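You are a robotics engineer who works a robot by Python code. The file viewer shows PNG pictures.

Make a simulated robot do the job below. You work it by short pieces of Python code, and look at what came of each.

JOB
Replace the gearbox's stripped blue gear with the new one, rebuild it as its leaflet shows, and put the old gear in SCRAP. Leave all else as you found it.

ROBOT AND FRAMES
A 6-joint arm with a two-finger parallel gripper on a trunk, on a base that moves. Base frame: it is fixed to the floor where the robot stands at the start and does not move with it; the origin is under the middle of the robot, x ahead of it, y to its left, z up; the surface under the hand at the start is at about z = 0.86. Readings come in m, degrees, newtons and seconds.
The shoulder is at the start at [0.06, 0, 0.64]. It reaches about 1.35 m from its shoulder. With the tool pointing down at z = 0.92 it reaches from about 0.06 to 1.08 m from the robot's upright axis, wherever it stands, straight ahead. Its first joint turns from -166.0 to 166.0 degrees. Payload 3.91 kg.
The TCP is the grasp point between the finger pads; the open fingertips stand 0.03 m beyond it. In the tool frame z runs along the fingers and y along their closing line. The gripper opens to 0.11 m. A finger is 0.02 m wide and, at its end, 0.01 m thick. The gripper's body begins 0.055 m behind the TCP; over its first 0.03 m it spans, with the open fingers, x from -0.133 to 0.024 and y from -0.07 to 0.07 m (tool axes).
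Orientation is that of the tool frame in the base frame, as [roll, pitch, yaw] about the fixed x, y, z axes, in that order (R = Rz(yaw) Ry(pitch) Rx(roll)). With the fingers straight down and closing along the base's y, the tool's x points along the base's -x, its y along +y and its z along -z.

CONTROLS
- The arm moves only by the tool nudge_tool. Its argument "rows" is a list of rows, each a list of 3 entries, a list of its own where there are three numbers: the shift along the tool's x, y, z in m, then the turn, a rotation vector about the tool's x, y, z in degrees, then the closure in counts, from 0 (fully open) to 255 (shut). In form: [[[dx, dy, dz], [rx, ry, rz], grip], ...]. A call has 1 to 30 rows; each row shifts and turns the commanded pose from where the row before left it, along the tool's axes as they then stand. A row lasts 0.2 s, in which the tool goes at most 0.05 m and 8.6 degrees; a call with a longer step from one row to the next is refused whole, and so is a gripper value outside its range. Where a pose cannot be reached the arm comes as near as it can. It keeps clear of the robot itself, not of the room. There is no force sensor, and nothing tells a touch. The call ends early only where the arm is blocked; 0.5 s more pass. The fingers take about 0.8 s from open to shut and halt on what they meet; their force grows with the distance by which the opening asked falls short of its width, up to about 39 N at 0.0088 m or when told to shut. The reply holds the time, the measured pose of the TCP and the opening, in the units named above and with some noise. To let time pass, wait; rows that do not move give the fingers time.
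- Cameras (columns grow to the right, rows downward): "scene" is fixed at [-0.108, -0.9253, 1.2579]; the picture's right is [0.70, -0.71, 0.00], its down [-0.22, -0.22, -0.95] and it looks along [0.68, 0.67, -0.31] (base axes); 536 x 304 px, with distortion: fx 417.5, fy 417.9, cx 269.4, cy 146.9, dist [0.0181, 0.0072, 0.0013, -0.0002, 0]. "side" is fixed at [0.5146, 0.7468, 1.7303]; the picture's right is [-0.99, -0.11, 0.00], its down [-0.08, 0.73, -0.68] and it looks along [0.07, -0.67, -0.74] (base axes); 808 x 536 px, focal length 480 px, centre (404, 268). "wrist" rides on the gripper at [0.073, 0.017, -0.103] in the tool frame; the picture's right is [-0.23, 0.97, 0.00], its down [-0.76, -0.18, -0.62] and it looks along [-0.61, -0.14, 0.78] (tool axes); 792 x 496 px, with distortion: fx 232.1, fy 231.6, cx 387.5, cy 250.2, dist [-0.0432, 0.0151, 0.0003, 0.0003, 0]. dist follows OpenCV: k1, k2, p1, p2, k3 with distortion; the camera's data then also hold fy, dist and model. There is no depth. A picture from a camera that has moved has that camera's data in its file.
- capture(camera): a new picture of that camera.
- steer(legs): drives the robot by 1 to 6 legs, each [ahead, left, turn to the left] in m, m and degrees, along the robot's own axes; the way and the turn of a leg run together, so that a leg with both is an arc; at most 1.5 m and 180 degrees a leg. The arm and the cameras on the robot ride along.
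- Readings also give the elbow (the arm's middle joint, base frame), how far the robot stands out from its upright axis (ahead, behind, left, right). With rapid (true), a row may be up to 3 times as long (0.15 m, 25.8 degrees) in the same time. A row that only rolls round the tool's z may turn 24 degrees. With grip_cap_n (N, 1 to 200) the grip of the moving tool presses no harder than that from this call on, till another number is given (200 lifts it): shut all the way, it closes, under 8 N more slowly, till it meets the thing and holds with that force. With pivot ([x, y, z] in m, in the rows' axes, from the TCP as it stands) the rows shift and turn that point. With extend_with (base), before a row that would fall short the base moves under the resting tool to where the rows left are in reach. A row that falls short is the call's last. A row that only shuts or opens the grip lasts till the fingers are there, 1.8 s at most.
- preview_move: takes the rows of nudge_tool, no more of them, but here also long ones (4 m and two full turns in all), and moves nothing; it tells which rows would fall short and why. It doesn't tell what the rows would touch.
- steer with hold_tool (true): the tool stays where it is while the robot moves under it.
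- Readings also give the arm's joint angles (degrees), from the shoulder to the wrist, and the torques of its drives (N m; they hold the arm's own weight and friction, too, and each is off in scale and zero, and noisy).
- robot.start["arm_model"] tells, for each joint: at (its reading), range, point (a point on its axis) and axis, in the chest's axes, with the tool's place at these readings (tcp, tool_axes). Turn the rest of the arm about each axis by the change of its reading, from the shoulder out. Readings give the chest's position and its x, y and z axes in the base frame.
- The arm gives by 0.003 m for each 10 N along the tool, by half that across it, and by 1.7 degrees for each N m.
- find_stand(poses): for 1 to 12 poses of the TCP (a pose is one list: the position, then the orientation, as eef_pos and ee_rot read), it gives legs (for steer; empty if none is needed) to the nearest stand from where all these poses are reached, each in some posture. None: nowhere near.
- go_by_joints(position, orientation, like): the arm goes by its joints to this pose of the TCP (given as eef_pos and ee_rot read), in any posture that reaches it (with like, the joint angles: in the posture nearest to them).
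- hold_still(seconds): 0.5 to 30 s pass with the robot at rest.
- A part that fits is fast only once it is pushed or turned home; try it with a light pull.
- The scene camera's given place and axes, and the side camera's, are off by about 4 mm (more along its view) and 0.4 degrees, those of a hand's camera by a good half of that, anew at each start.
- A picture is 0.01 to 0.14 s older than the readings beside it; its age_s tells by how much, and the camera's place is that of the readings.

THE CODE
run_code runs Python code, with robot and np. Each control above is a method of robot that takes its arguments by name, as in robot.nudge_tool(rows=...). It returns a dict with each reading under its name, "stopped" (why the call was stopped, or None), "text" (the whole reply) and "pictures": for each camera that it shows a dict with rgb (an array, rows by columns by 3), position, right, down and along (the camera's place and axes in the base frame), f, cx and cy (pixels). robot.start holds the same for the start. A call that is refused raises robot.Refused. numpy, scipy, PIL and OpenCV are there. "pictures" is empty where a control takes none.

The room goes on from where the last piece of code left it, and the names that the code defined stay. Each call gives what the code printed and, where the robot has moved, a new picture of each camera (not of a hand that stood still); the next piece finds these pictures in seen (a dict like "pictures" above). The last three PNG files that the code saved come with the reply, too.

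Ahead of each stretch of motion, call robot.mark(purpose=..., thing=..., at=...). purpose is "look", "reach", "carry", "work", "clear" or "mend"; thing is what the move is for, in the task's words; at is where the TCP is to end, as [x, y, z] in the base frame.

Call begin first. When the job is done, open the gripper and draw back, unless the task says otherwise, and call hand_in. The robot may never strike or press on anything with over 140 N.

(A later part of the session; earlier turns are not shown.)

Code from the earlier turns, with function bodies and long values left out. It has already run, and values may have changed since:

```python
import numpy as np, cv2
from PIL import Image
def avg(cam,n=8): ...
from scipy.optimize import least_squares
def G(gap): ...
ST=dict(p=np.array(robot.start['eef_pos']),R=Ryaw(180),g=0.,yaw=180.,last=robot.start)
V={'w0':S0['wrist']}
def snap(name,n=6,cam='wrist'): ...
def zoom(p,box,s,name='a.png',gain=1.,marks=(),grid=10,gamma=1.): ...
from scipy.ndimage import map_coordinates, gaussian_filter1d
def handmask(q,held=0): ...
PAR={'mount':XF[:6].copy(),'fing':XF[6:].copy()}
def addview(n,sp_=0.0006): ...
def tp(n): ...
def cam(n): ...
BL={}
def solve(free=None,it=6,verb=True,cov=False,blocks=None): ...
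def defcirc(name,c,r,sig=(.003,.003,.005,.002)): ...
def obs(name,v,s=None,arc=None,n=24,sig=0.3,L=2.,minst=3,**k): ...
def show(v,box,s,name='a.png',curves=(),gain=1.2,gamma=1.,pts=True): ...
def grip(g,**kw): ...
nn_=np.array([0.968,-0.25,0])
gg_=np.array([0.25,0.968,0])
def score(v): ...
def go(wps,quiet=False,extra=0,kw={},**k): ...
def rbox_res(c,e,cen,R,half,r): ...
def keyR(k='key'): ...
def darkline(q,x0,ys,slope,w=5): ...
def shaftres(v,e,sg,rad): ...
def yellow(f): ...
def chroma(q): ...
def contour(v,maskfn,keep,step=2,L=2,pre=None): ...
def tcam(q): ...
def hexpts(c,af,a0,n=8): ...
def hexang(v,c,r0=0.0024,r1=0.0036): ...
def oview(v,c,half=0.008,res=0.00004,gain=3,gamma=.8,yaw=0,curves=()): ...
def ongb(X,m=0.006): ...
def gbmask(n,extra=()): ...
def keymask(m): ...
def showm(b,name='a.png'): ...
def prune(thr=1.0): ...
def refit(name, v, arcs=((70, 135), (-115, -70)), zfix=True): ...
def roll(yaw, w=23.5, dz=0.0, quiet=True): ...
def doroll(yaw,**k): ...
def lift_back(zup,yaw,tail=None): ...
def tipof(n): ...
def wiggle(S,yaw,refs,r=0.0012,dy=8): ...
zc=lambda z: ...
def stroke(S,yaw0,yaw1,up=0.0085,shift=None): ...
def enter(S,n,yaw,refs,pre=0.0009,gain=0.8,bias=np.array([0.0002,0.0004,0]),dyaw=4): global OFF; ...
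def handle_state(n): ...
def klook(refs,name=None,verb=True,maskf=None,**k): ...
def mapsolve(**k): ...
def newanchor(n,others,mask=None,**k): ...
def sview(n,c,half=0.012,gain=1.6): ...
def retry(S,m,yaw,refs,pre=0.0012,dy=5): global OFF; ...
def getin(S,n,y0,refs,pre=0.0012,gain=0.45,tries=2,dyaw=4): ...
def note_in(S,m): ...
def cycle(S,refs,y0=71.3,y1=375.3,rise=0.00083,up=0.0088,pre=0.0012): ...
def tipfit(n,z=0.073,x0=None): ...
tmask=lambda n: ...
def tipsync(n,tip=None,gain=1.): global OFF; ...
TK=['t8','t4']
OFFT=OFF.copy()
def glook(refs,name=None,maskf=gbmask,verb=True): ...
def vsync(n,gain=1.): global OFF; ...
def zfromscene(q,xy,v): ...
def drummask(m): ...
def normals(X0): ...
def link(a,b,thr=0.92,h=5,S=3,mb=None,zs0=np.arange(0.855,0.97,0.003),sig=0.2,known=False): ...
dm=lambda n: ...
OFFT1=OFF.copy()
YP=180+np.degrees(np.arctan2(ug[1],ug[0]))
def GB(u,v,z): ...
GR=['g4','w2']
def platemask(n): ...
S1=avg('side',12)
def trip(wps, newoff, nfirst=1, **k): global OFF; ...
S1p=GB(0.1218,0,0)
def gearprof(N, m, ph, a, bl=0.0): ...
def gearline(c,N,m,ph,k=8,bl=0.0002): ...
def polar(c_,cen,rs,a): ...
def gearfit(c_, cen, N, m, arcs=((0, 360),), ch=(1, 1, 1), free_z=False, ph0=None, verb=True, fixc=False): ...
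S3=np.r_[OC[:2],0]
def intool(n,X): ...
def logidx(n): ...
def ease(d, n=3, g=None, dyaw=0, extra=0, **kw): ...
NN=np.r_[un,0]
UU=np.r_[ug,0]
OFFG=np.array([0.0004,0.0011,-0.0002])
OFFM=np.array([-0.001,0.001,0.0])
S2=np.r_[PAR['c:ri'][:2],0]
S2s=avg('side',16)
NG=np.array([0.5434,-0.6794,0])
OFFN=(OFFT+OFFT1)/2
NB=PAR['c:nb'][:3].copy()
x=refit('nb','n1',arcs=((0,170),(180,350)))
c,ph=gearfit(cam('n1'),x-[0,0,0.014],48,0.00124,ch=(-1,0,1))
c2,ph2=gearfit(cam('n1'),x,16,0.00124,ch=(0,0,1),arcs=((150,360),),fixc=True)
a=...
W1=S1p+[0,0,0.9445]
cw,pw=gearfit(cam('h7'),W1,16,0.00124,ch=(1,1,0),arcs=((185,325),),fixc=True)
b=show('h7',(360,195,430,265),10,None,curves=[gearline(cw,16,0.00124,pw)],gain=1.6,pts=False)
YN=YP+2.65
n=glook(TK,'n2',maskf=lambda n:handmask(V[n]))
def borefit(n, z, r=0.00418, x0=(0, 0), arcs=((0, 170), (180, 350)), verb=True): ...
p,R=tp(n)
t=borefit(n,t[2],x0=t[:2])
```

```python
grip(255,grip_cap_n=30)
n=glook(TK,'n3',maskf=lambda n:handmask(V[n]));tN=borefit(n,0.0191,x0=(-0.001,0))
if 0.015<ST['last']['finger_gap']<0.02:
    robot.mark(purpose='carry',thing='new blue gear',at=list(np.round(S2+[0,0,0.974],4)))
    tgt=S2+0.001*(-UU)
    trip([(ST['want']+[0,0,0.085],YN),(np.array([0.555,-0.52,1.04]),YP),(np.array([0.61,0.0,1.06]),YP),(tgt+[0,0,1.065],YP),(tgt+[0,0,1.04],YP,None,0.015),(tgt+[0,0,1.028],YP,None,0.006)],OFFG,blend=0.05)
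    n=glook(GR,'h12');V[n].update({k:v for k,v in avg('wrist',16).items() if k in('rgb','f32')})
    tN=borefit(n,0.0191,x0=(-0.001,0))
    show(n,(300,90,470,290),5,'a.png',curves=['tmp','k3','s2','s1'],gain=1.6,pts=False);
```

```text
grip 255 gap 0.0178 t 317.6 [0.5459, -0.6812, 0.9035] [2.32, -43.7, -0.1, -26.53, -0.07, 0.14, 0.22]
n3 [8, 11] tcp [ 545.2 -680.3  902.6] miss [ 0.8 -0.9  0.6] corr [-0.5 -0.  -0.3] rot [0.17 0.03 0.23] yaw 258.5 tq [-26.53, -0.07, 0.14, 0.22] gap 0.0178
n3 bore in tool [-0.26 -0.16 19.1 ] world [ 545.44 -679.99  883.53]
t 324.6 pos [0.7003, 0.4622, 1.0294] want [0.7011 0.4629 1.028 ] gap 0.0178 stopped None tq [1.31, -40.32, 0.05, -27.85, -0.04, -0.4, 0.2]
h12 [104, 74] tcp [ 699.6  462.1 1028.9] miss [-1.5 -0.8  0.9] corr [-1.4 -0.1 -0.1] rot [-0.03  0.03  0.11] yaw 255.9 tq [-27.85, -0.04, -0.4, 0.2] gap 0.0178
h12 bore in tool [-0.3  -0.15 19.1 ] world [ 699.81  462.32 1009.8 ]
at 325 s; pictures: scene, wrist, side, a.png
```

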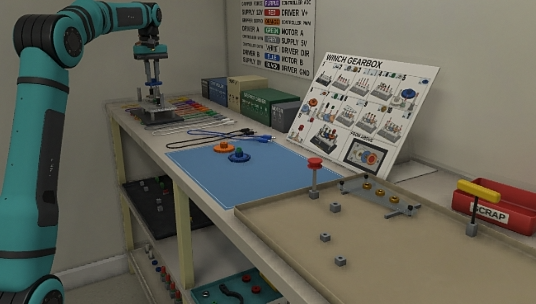

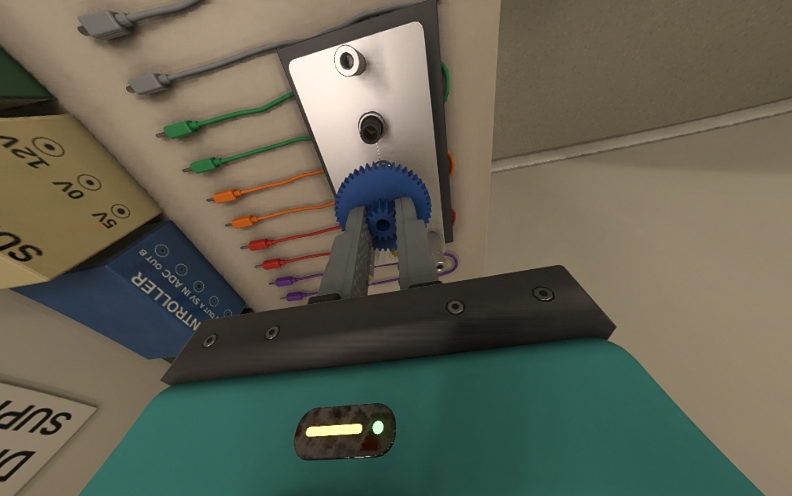

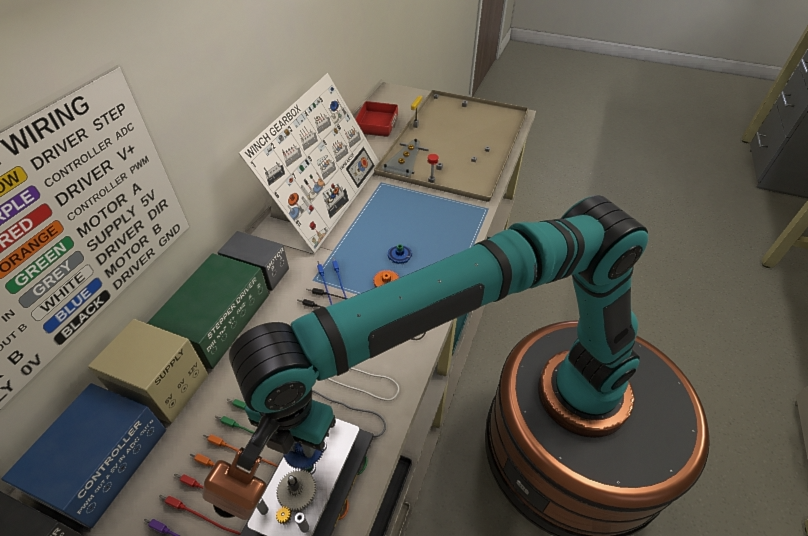

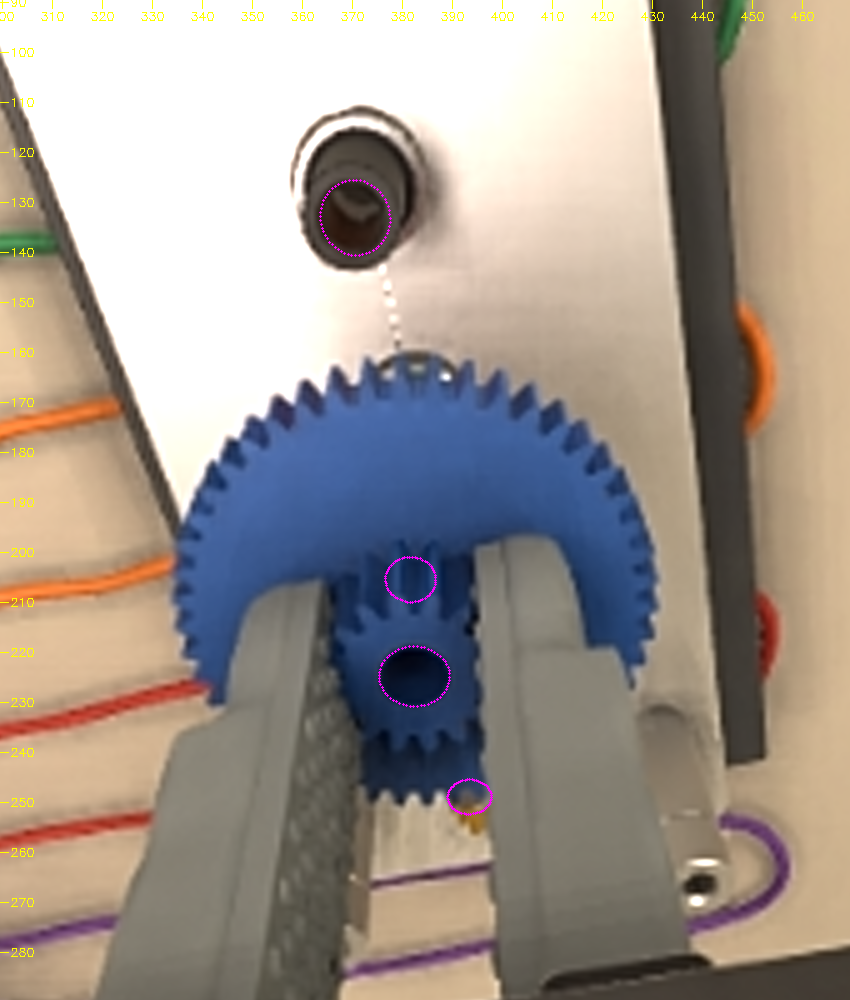

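```python
def shift(a,b,box):
    x0,y0,x1,y1=box;A=a['f32'].mean(2).astype(np.float32);B=b['f32'].mean(2).astype(np.float32)
    yy,xx=np.mgrid[y0:y1,x0:x1].astype(np.float32);T=A[y0:y1,x0:x1];T=(T-T.mean())/T.std()
    def f(d):
        w=map_coordinates(B,[yy+d[1],xx+d[0]],order=3);return ((w-w.mean())/w.std()-T).ravel()
    s=least_squares(f,[0.01,0.01],diff_step=None,x_scale=.1,method='lm');return np.round(s.x,2),round(float(np.sqrt((s.fun**2).mean())),2)
print('postC',shift(S1,S2s,(322,404,334,416)),'postA',shift(S1,S2s,(293,511,305,523)),'s1',shift(S1,S2s,(286,473,295,482)),'white',shift(S1,S2s,(300,498,316,510)))
Image.fromarray(np.hstack([zoom(q,(294,444,314,464),25,None,grid=5) for q in(S1,S2s)])).save('a.png')
```

```text
postC (array([-0., -0.]), 0.05) postA (array([-0., -0.]), 0.01) s1 (array([-0.09,  0.04]), 0.54) white (array([0.03, 0.04]), 0.05)
at 325 s; pictures: a.png
```

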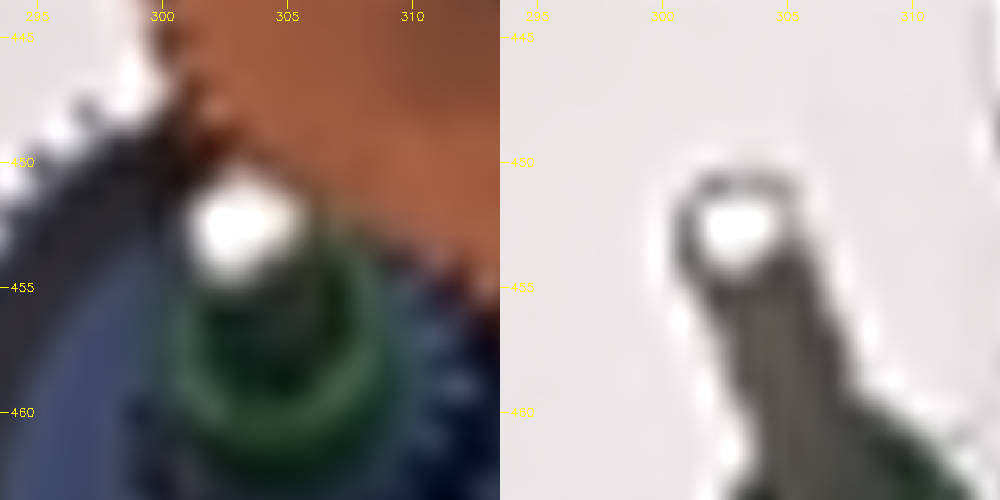

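```python
TN=np.array([-0.0006,-0.00015,0.0196]);BOT=TN+[0,0,0.022]
def pt(n,t): p,R=tp(n);return p+R@t
S2T=np.array([0.7016,0.4637,0.9808])
d=S2T-pt('h12',BOT);print(np.round(d*1e3,2))
r=ease([0.8*d[0],0.8*d[1],-0.0045],3)
n=glook(GR,'h13',verb=False);d=S2T-pt(n,BOT);print('to go',np.round(d*1e3,2),r['joint torques'])
if np.hypot(*d[:2])<0.0008:
    r=ease([0.3*d[0],0.3*d[1],-0.007],4)
    n=glook(GR,'h14',verb=False);d=S2T-pt(n,BOT);print('to go',np.round(d*1e3,2),r['joint torques']);borefit(n,0.0196)
show(n,(300,90,470,290),5,'a.png',curves=['k3','s2','s1'],gain=1.6,pts=False);
```

```text
[ 1.73  1.1  -6.5 ]
to go [ 0.16  0.16 -0.77] [1.49, -41.19, -0.59, -28.04, -0.1, -0.5, 0.28]
to go [0.58 0.69 5.37] [1.91, -40.58, 0.1, -29.31, 0.0, -0.26, 0.27]
h14 bore in tool [-0.59 -0.26 19.6 ] world [701.14 463.   997.43]
at 327 s; pictures: scene, wrist, side, a.png
```

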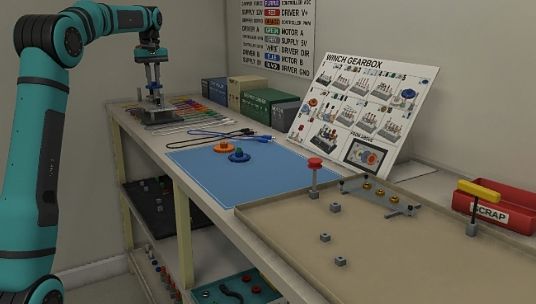

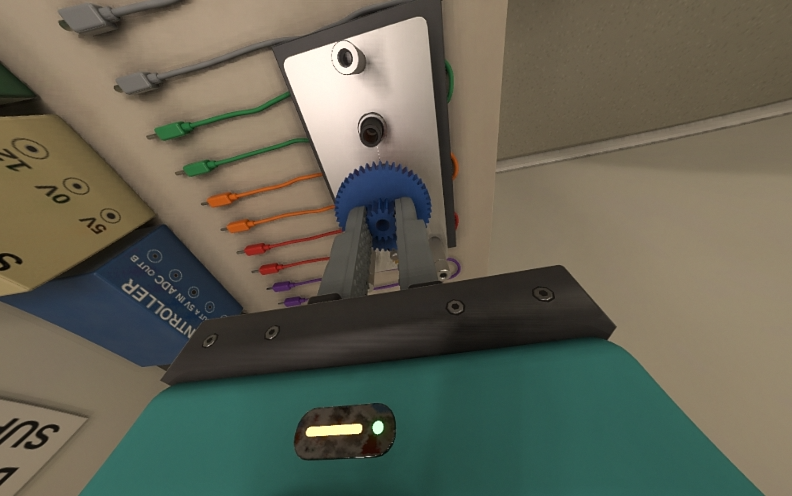

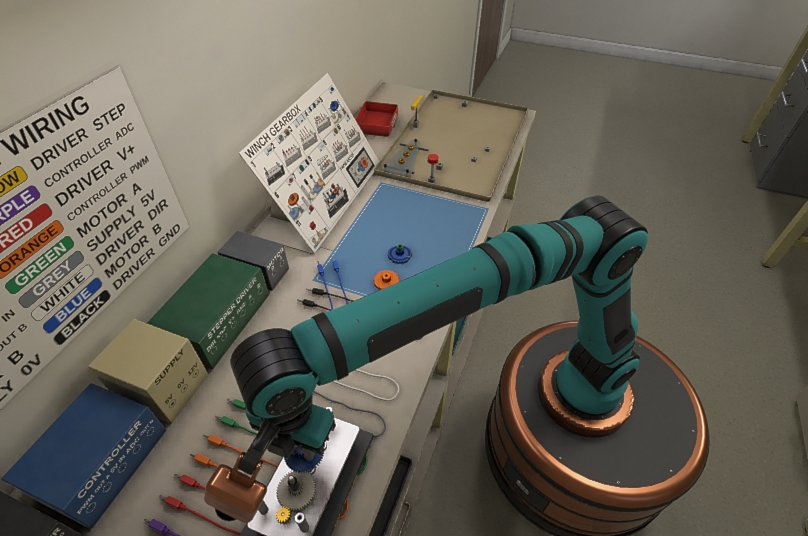

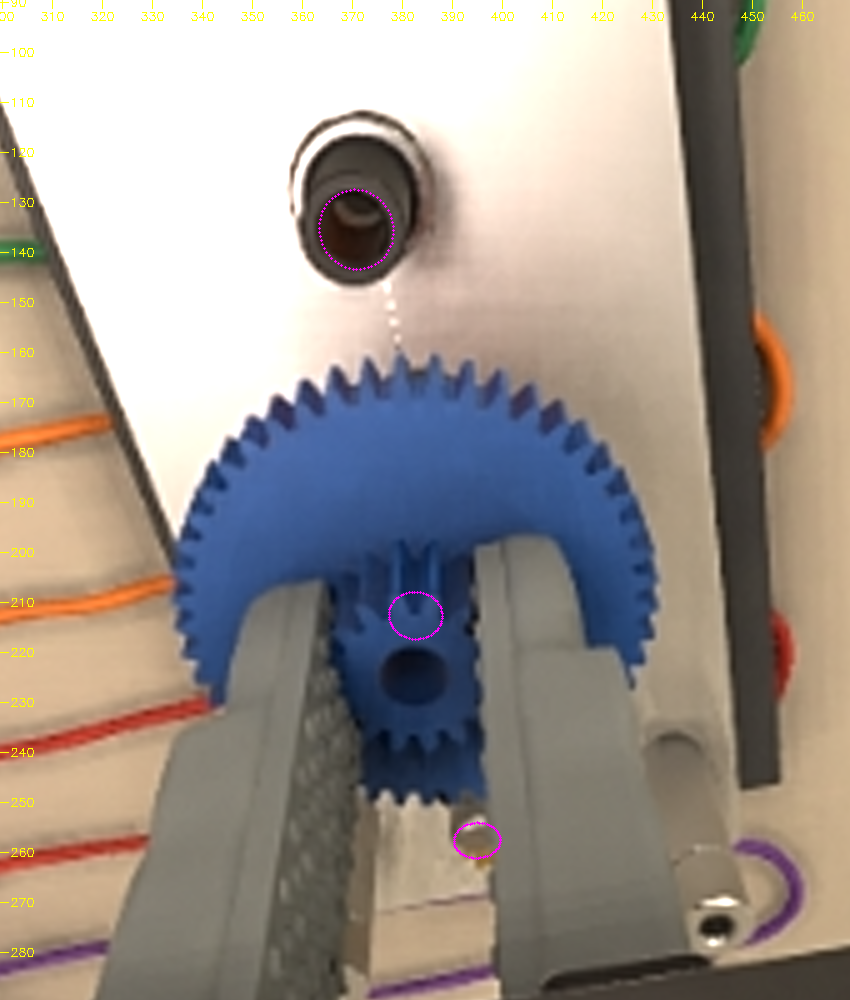

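```python
c,ph=gearfit(cam('h14'),pt('h14',TN+[0,0,0.014]),48,0.00124,ch=(0,0,1),arcs=((215,300),),fixc=True)
c,ph=gearfit(cam('h14'),pt('h14',TN+[0,0,0.014]),48,0.00124,ch=(-1,0,1),arcs=((60,90),),fixc=True)
robot.mark(purpose='work',thing='new blue gear',at=list(np.round(S2+[0,0,0.974],4)))
ST['want']=tp('h14')[0];OFF=ST['p']-ST['want']
w0_=ST['want']+[0.0002,0.0006,0];w0_[2]=0
go([(w0_+[0,0,0.99],YP,None,0.008),(w0_+[0,0,0.9738],YP,None,0.004)],blend=0.003)
n=glook(GR,'h15');V[n].update({k:v for k,v in avg('wrist',12).items() if k in('rgb','f32')})
print('gear bottom',np.round(pt(n,BOT)*1e3,2))
Image.fromarray(np.hstack([show(v,(320,100,440,300),5,None,curves=['k3'],gain=1.5,gamma=.8,pts=False) for v in('h9','h15')])).save('a.png')
```

```text
cen [701.02 463.02 983.43] phase 5.74 mad mm 0.06 amp 10.0
cen [701.02 463.02 983.43] phase 5.32 mad mm 0.17 amp 3.7
n 9 t 329.0 pos [701.7 463.9 973.1] miss [ 0.8  0.8 -0.7] rot [-0.04 -0.05  0.17] gap 0.0178 j7 -40.2 tq [1.17, -41.01, 0.19, -28.36, -0.08, -0.44, 0.39]
h15 [50, 34] tcp [701.1 463.2 973.5] miss [ 0.1  0.1 -0.3] corr [-0.7 -0.7  0.4] rot [-0.09 -0.1   0.03] yaw 255.9 tq [-28.36, -0.08, -0.44, 0.39] gap 0.0178
gear bottom [701.42 463.67 931.91]
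at 329 s; pictures: scene, wrist, side, a.png
```

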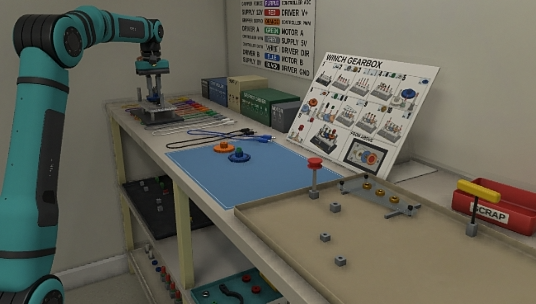

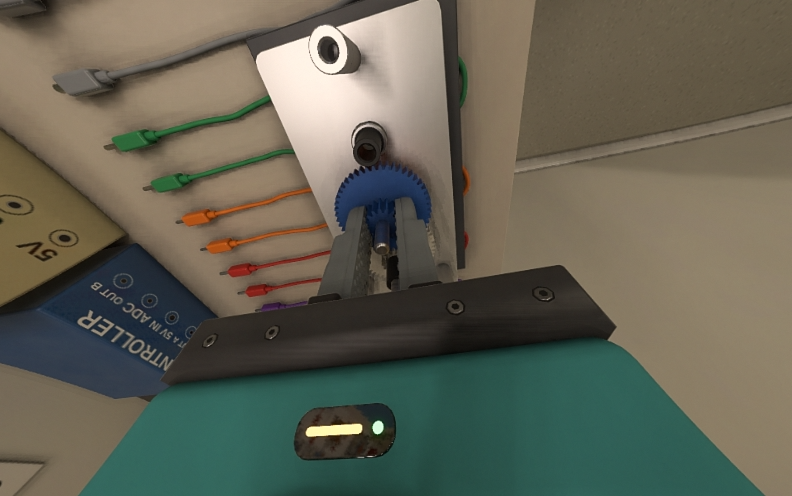

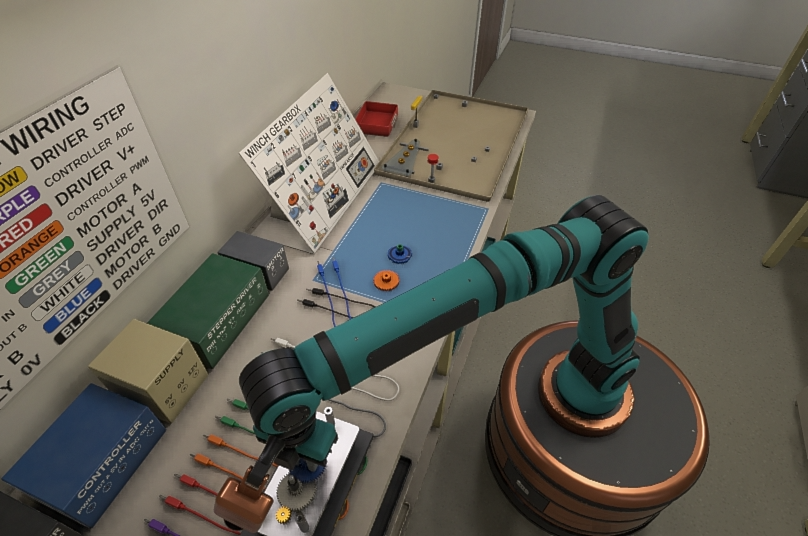

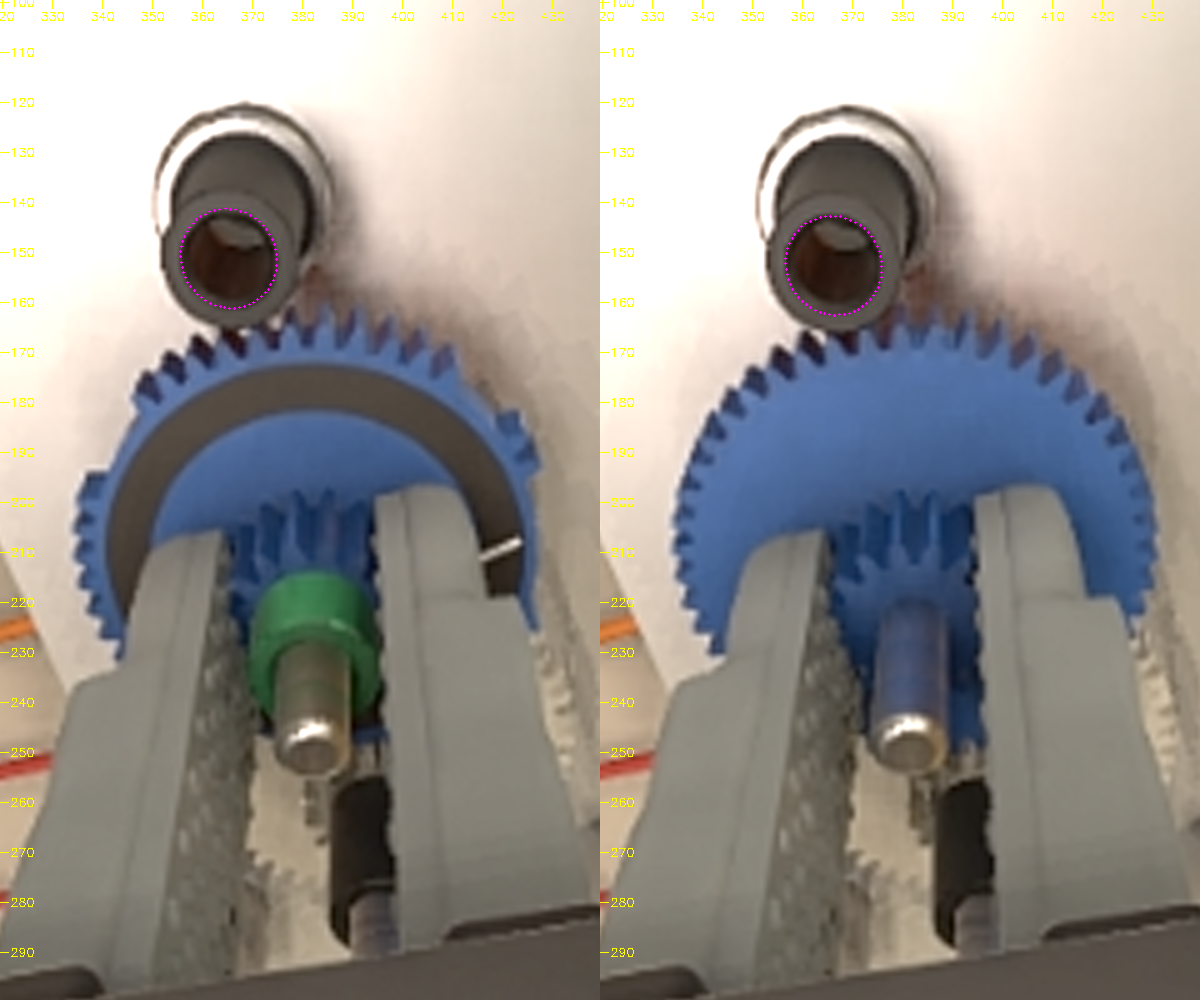

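```python
r=ease([0,0,-0.0013],2,dyaw=-1.0);print(r['joint torques'])
n=glook(GR,'h16')
robot.mark(purpose='clear',thing='new blue gear',at=list(np.round(S2+[0,0,1.03],4)))
grip(G(0.04))
n=glook(GR,'h17');V[n].update({k:v for k,v in avg('wrist',12).items() if k in('rgb','f32')})
for z in(0.940,0.941,0.942): c,ph=gearfit(cam(n),S2+[0,0,z],48,0.00124,ch=(0,0,1),arcs=((195,330),))
c2,ph2=gearfit(cam(n),S2+[0,0,0.955],16,0.00124,ch=(0,0,1),arcs=((170,350),),fixc=True)
show(n,(320,100,450,300),5,'a.png',curves=['k3',gearline(S2+[0,0,0.941],48,0.00124,ph),gearline(c2,16,0.00124,ph2)],gain=1.5,gamma=.8,pts=False);
```

```text
[-0.32, -38.4, -0.29, -25.87, 0.22, -0.42, 0.27]
h16 [52, 33] tcp [701.3 463.6 972.7] miss [ 0.3  0.5 -1.1] corr [-0.4 -0.7 -0.5] rot [-0.19 -0.08 -0.15] yaw 254.9 tq [-25.87, 0.22, -0.42, 0.27] gap 0.0178
grip 162.0 gap 0.0406 t 330.7 [0.7021, 0.4646, 0.9707] [1.66, -40.28, -0.32, -26.6, -0.01, -0.29, 0.27]
h17 [45, 29] tcp [701.4 464.2 971.6] miss [ 0.5  1.1 -2.2] corr [-0.8 -0.7  0.5] rot [-0.24 -0.07 -0.08] yaw 254.9 tq [-26.6, -0.01, -0.29, 0.27] gap 0.0406
cen [701.26 463.7  940.  ] phase 4.58 mad mm 0.03 amp 9.6
cen [700.88 463.24 941.  ] phase 4.76 mad mm 0.03 amp 9.1
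cen [700.51 462.78 942.  ] phase 4.99 mad mm 0.05 amp 8.7
cen [701.31 463.84 955.  ] phase 4.14 mad mm 0.65 amp 7.7
at 331 s; pictures: scene, wrist, side, a.png
```

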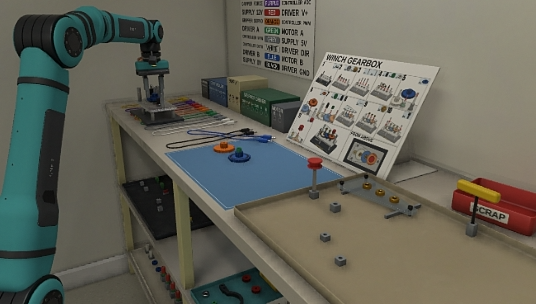

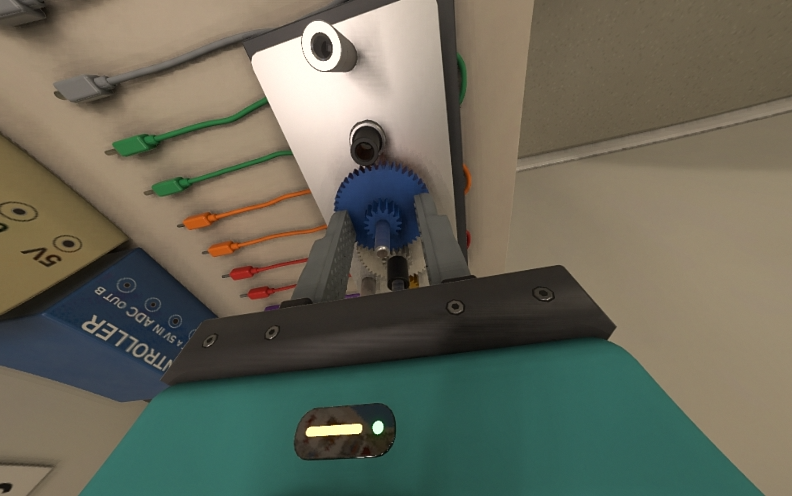

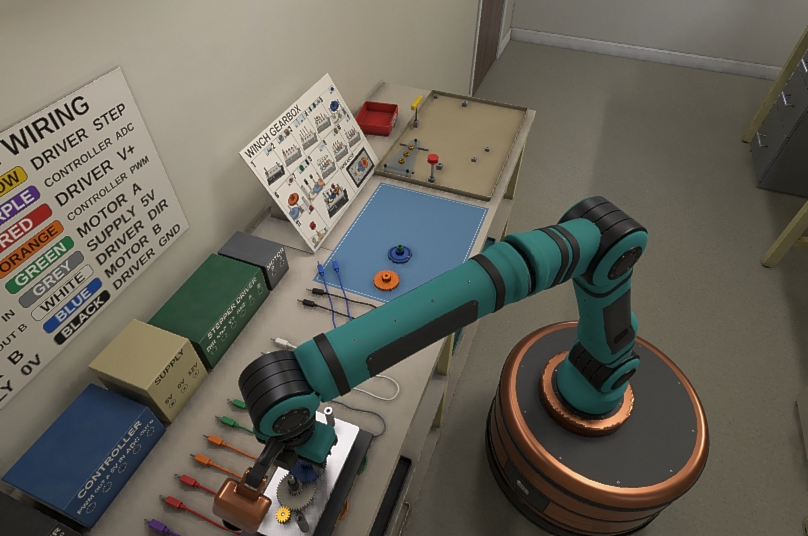

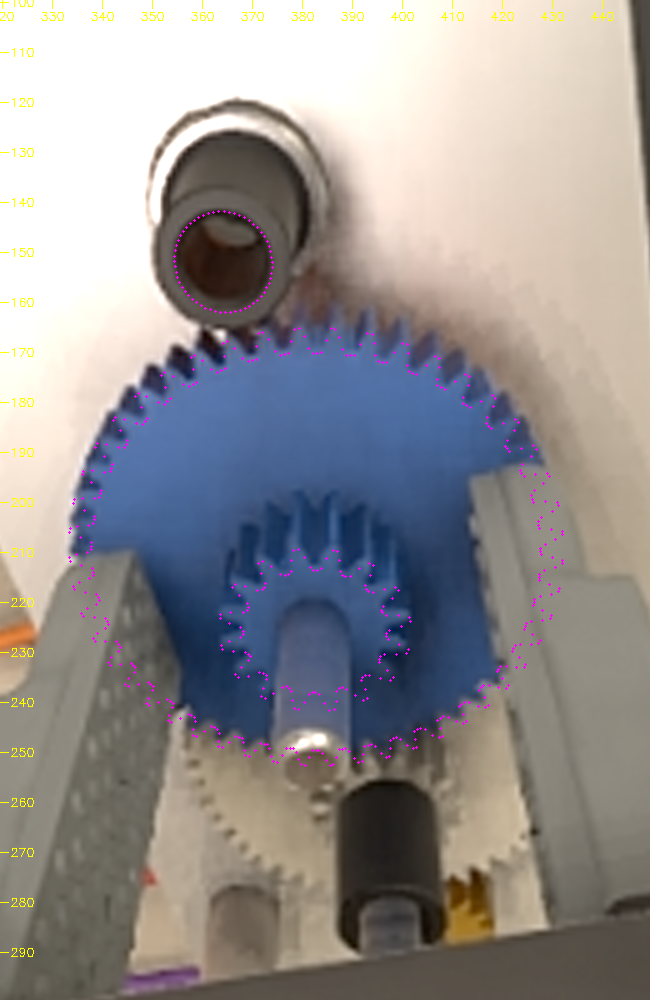

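```python
vs_=['h7','h8','h9','h10','h11','h12','h14','h15','h17']
for k in list(BL):
    if k[0]=='c' and k[1] in('k3','k3o'): del BL[k]
defcirc('k3',[0.6912,0.4250,0.9435],0.005);defcirc('k3o',[0.6912,0.4250,0.9435],0.0074);defcirc('f3',[0.6916,0.4253,0.920],0.0108);defcirc('k3b',[0.6912,0.4250,0.9215],0.0074)
for it in range(3):
    for v in vs_:
        obs('k3',v,L=1.2,minst=1.5,arc=(50,310),n=16);obs('k3o',v,L=1.2,minst=5,arc=(110,215),n=10);obs('k3b',v,L=1.5,minst=8,arc=(-75,75),n=12)
    solve(free=['c:k3','c:k3o','c:k3b'],verb=False)
for k in('k3','k3o','k3b'):print(k,np.round(PAR['c:'+k]*1e3,2))
for v in vs_: print(v,np.round(refit('pC',v,arcs=((0,170),(180,350)))*1e3,2))
Image.fromarray(np.hstack([show(v,(345,105,395,170),12,None,curves=['k3','k3o','k3b','f3'],gain=1.3,gamma=.8,pts=False) for v in('h12','h17')])).save('a.png')
```

```text
k3 [690.86 424.87 945.54   5.08]
k3o [691.76 425.66 941.08   7.42]
k3b [691.35 425.23 922.13   7.6 ]
h7 [681.19 383.99 967.75]
h8 [680.69 384.73 967.75]
h9 [680.79 384.75 967.75]
h10 [681.04 384.35 967.75]
h11 [681.17 384.04 967.75]
h12 [681.13 384.   967.75]
h14 [681.15 384.   967.75]
h15 [680.72 384.57 967.75]
h17 [680.8  384.39 967.75]
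at 331 s; pictures: a.png
```

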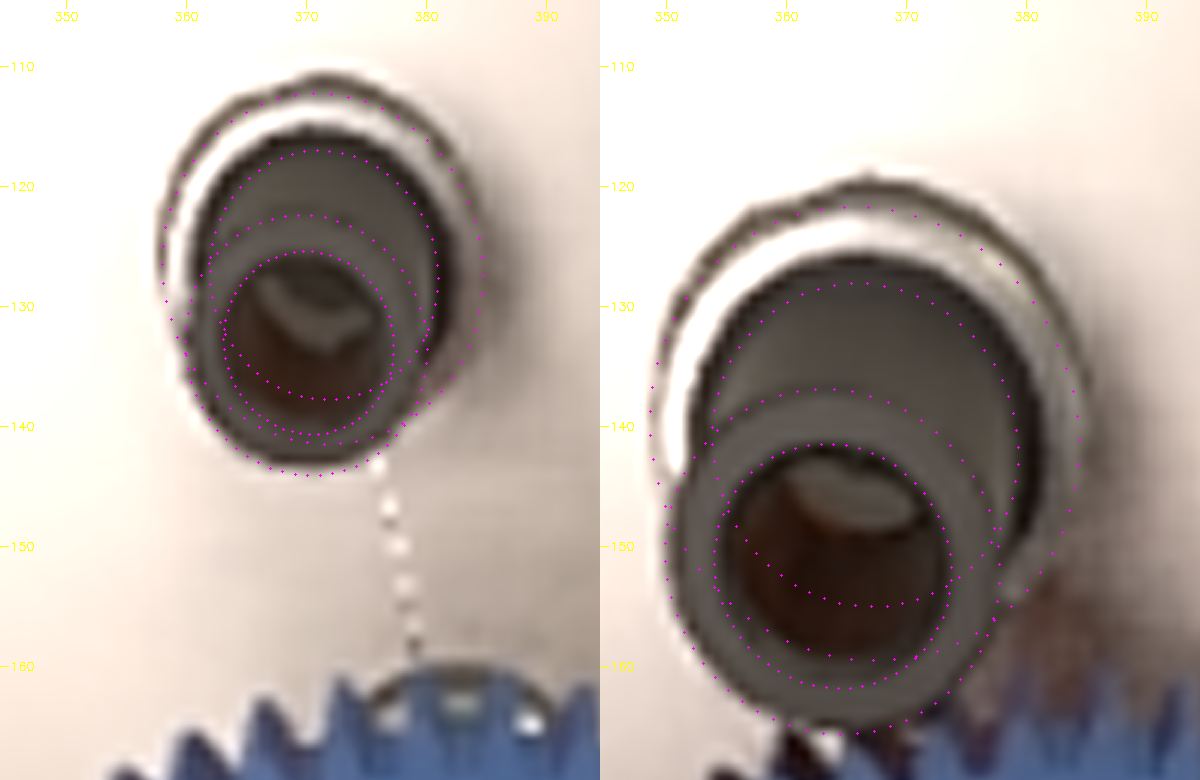

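```python
OM=np.array([0.6373,-0.0106,0]);YO=YP+2.0
robot.mark(purpose='reach',thing='orange gear',at=[0.6373,-0.0106,0.903])
ST['want']=tp('h17')[0];OFF=ST['p']-ST['want']
trip([(ST['want']+[0,0,0.075],YP,G(0.04),0.03),(0.40*gg_+0.67*nn_+[0,0,1.04],YO),(OM+[0,0,0.97],YO),(OM+[0,0,0.915],YO,G(0.034),0.025),(OM+[0,0,0.9035],YO,None,0.006)],OFFM,blend=0.04)
snap('m7',12);addview('m7');p,R=tp('m7');print(np.round(p,4))
t=R.T@(OM+[0,0,0.882]-p);print(np.round(t*1e3,2));t=borefit('m7',t[2],x0=t[:2])
show('m7',(310,140,460,290),6,'a.png',curves=['tmp'],gain=1.2,pts=False);
```

```text
t 336.0 pos [0.6365, -0.0095, 0.9036] want [ 0.6373 -0.0106  0.9035] gap 0.0343 stopped None tq [1.51, -21.98, 0.43, -28.27, -0.03, -0.41, 0.32]
[ 0.6365 -0.0099  0.9033]
[ 0.43 -1.06 21.29]
m7 bore in tool [-0.16 -1.15 21.29] world [637.51 -10.04 882.  ]
at 336 s; pictures: scene, wrist, side, a.png
```

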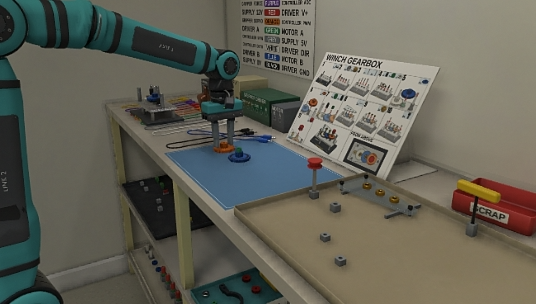

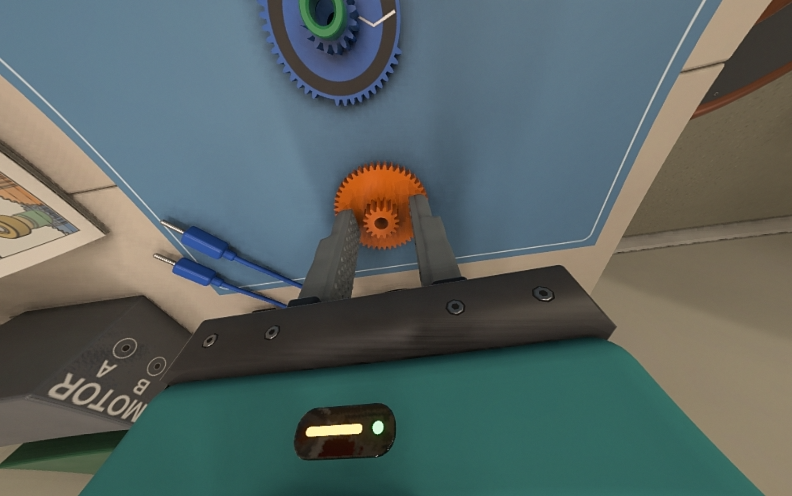

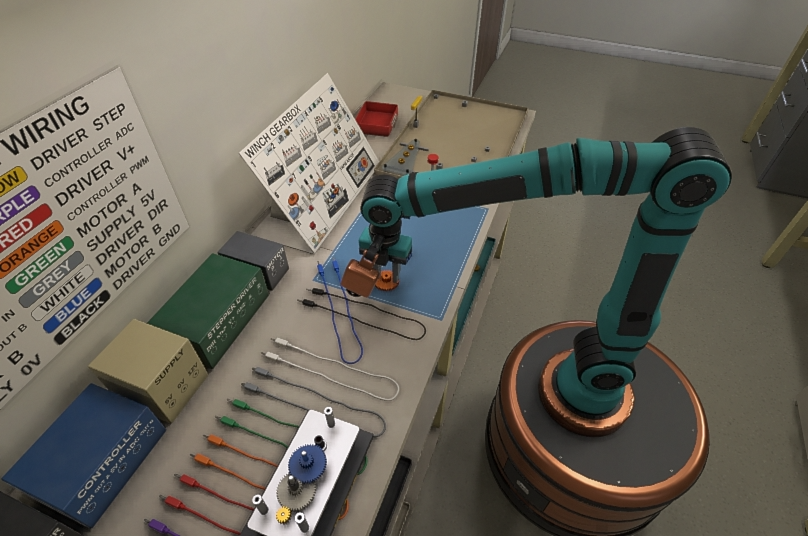

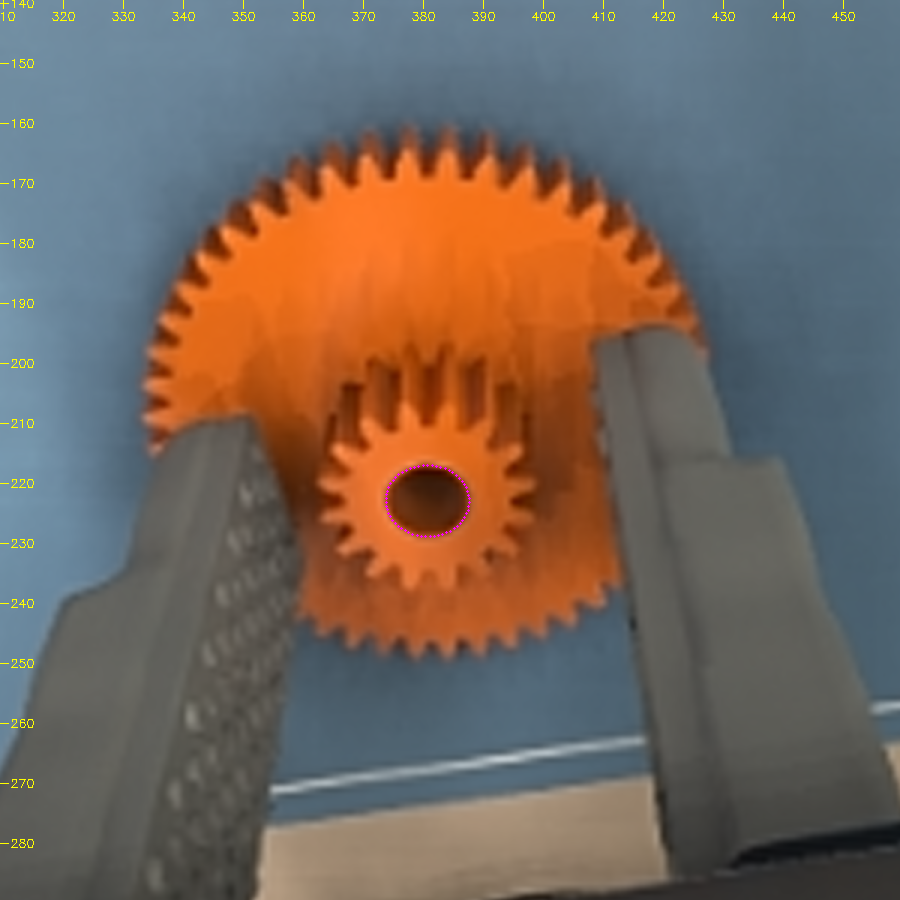

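```python
grip(255,grip_cap_n=30)
snap('m8',8);addview('m8');p,R=tp('m8');print(np.round(p,4));TO=borefit('m8',0.0215)
if 0.015<ST['last']['finger_gap']<0.02:
    robot.mark(purpose='carry',thing='orange gear',at=list(np.round(S3+[0,0,0.987],4)))
    OFFG=np.array([0.0008,0.0013,-0.0003])
    tgt=S3+TO[0]*UU+TO[1]*NN
    trip([(ST['want']+[0,0,0.07],YO),(0.40*gg_+0.67*nn_+[0,0,1.05],YP),(tgt+[0,0,1.055],YP),(tgt+[0,0,1.02],YP,None,0.015),(tgt+[0,0,1.002],YP,None,0.006)],OFFG,blend=0.05)
    n=glook(GR,'h18');V[n].update({k:v for k,v in avg('wrist',12).items() if k in('rgb','f32')})
    TO=borefit(n,0.0215)
    show(n,(300,110,470,310),5,'a.png',curves=['tmp','pC'],gain=1.2,pts=False);
```

```text
grip 255 gap 0.018 t 336.7 [0.6365, -0.0097, 0.9033] [1.98, -21.55, -0.2, -28.92, -0.01, -0.34, 0.34]
[ 0.6369 -0.0098  0.9026]
m8 bore in tool [-0.36  0.   21.5 ] world [636.95  -9.47 881.14]
t 340.9 pos [0.6938, 0.4268, 1.0015] want [0.6916 0.425  1.002 ] gap 0.0176 stopped None tq [1.16, -38.88, -0.26, -27.91, 0.01, -0.25, 0.29]
h18 [74, 88] tcp [ 692.9  425.7 1002.2] miss [1.3 0.7 0.2] corr [ 0.  -0.2  0.8] rot [ 0.06  0.03 -0.16] yaw 255.9 tq [-27.91, 0.01, -0.25, 0.29] gap 0.0176
h18 bore in tool [-0.39  0.06 21.5 ] world [692.93 426.09 980.69]
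at 341 s; pictures: scene, wrist, side, a.png
```

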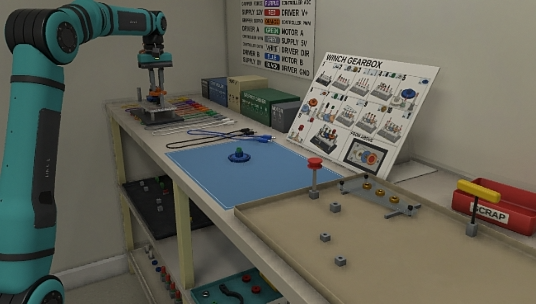

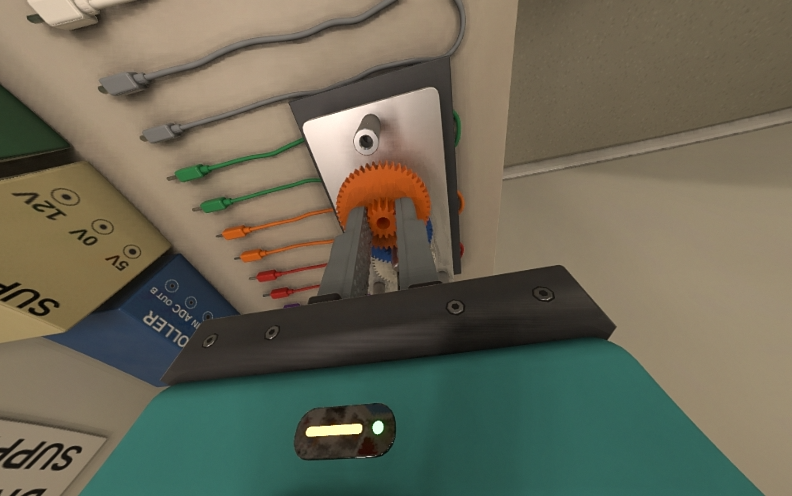

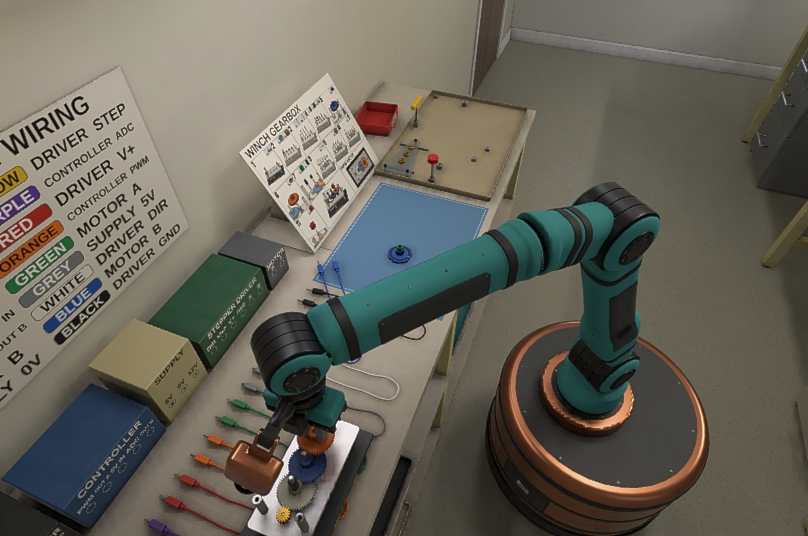

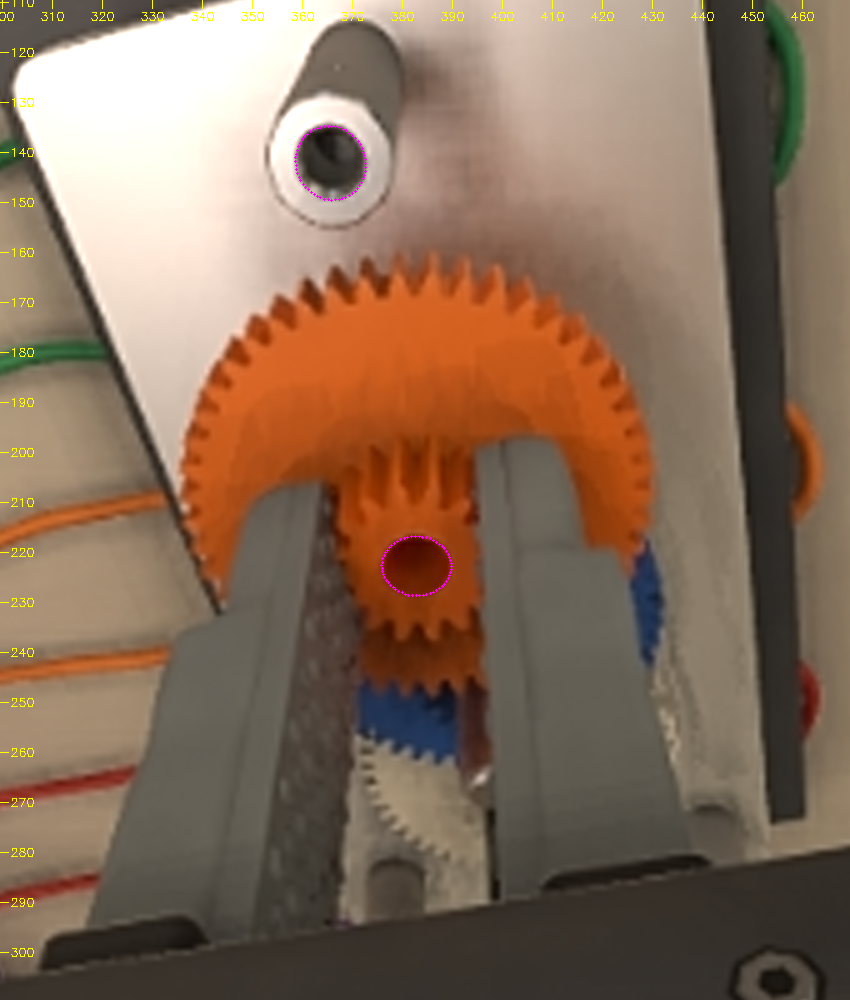

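```python
c,ph=gearfit(cam('h18'),pt('h18',TO+[0,0,0.0142]),48,0.00124,ch=(1,0,0),arcs=((215,300),),fixc=True)
c,ph=gearfit(cam('h18'),pt('h18',TO+[0,0,0.0142]),48,0.00124,ch=(1,0,0),arcs=((190,330),))
OT=np.array([0.6916,0.4253,0.9657])
d=OT-pt('h18',TO);print(np.round(d*1e3,2))
dy=((5.98-ph+3.75)%7.5)-3.75;print(dy)
r=ease([0.75*d[0],0.75*d[1],d[2]+0.002],5,dyaw=np.clip(dy,-2,2))
n=glook(GR,'h19',verb=False);TO=borefit(n,0.0215);d=OT-pt(n,TO);print('to go',np.round(d*1e3,2),r['joint torques'])
print(np.round(refit('pC',n,arcs=((0,170),(180,350)))*1e3,2))
```

```text
cen [692.93 426.1  966.49] phase 6.58 mad mm 0.12 amp 11.0
cen [692.99 426.28 966.49] phase 6.52 mad mm 0.03 amp 11.1
[ -1.33  -0.79 -14.99]
-0.5419822779936796
h19 bore in tool [-0.4   0.05 21.5 ] world [690.19 424.8  968.17]
to go [ 1.41  0.5  -2.47] [1.32, -38.36, -0.19, -28.6, -0.03, -0.44, 0.31]
[681.07 384.01 967.75]
at 342 s; pictures: scene, wrist, side
```

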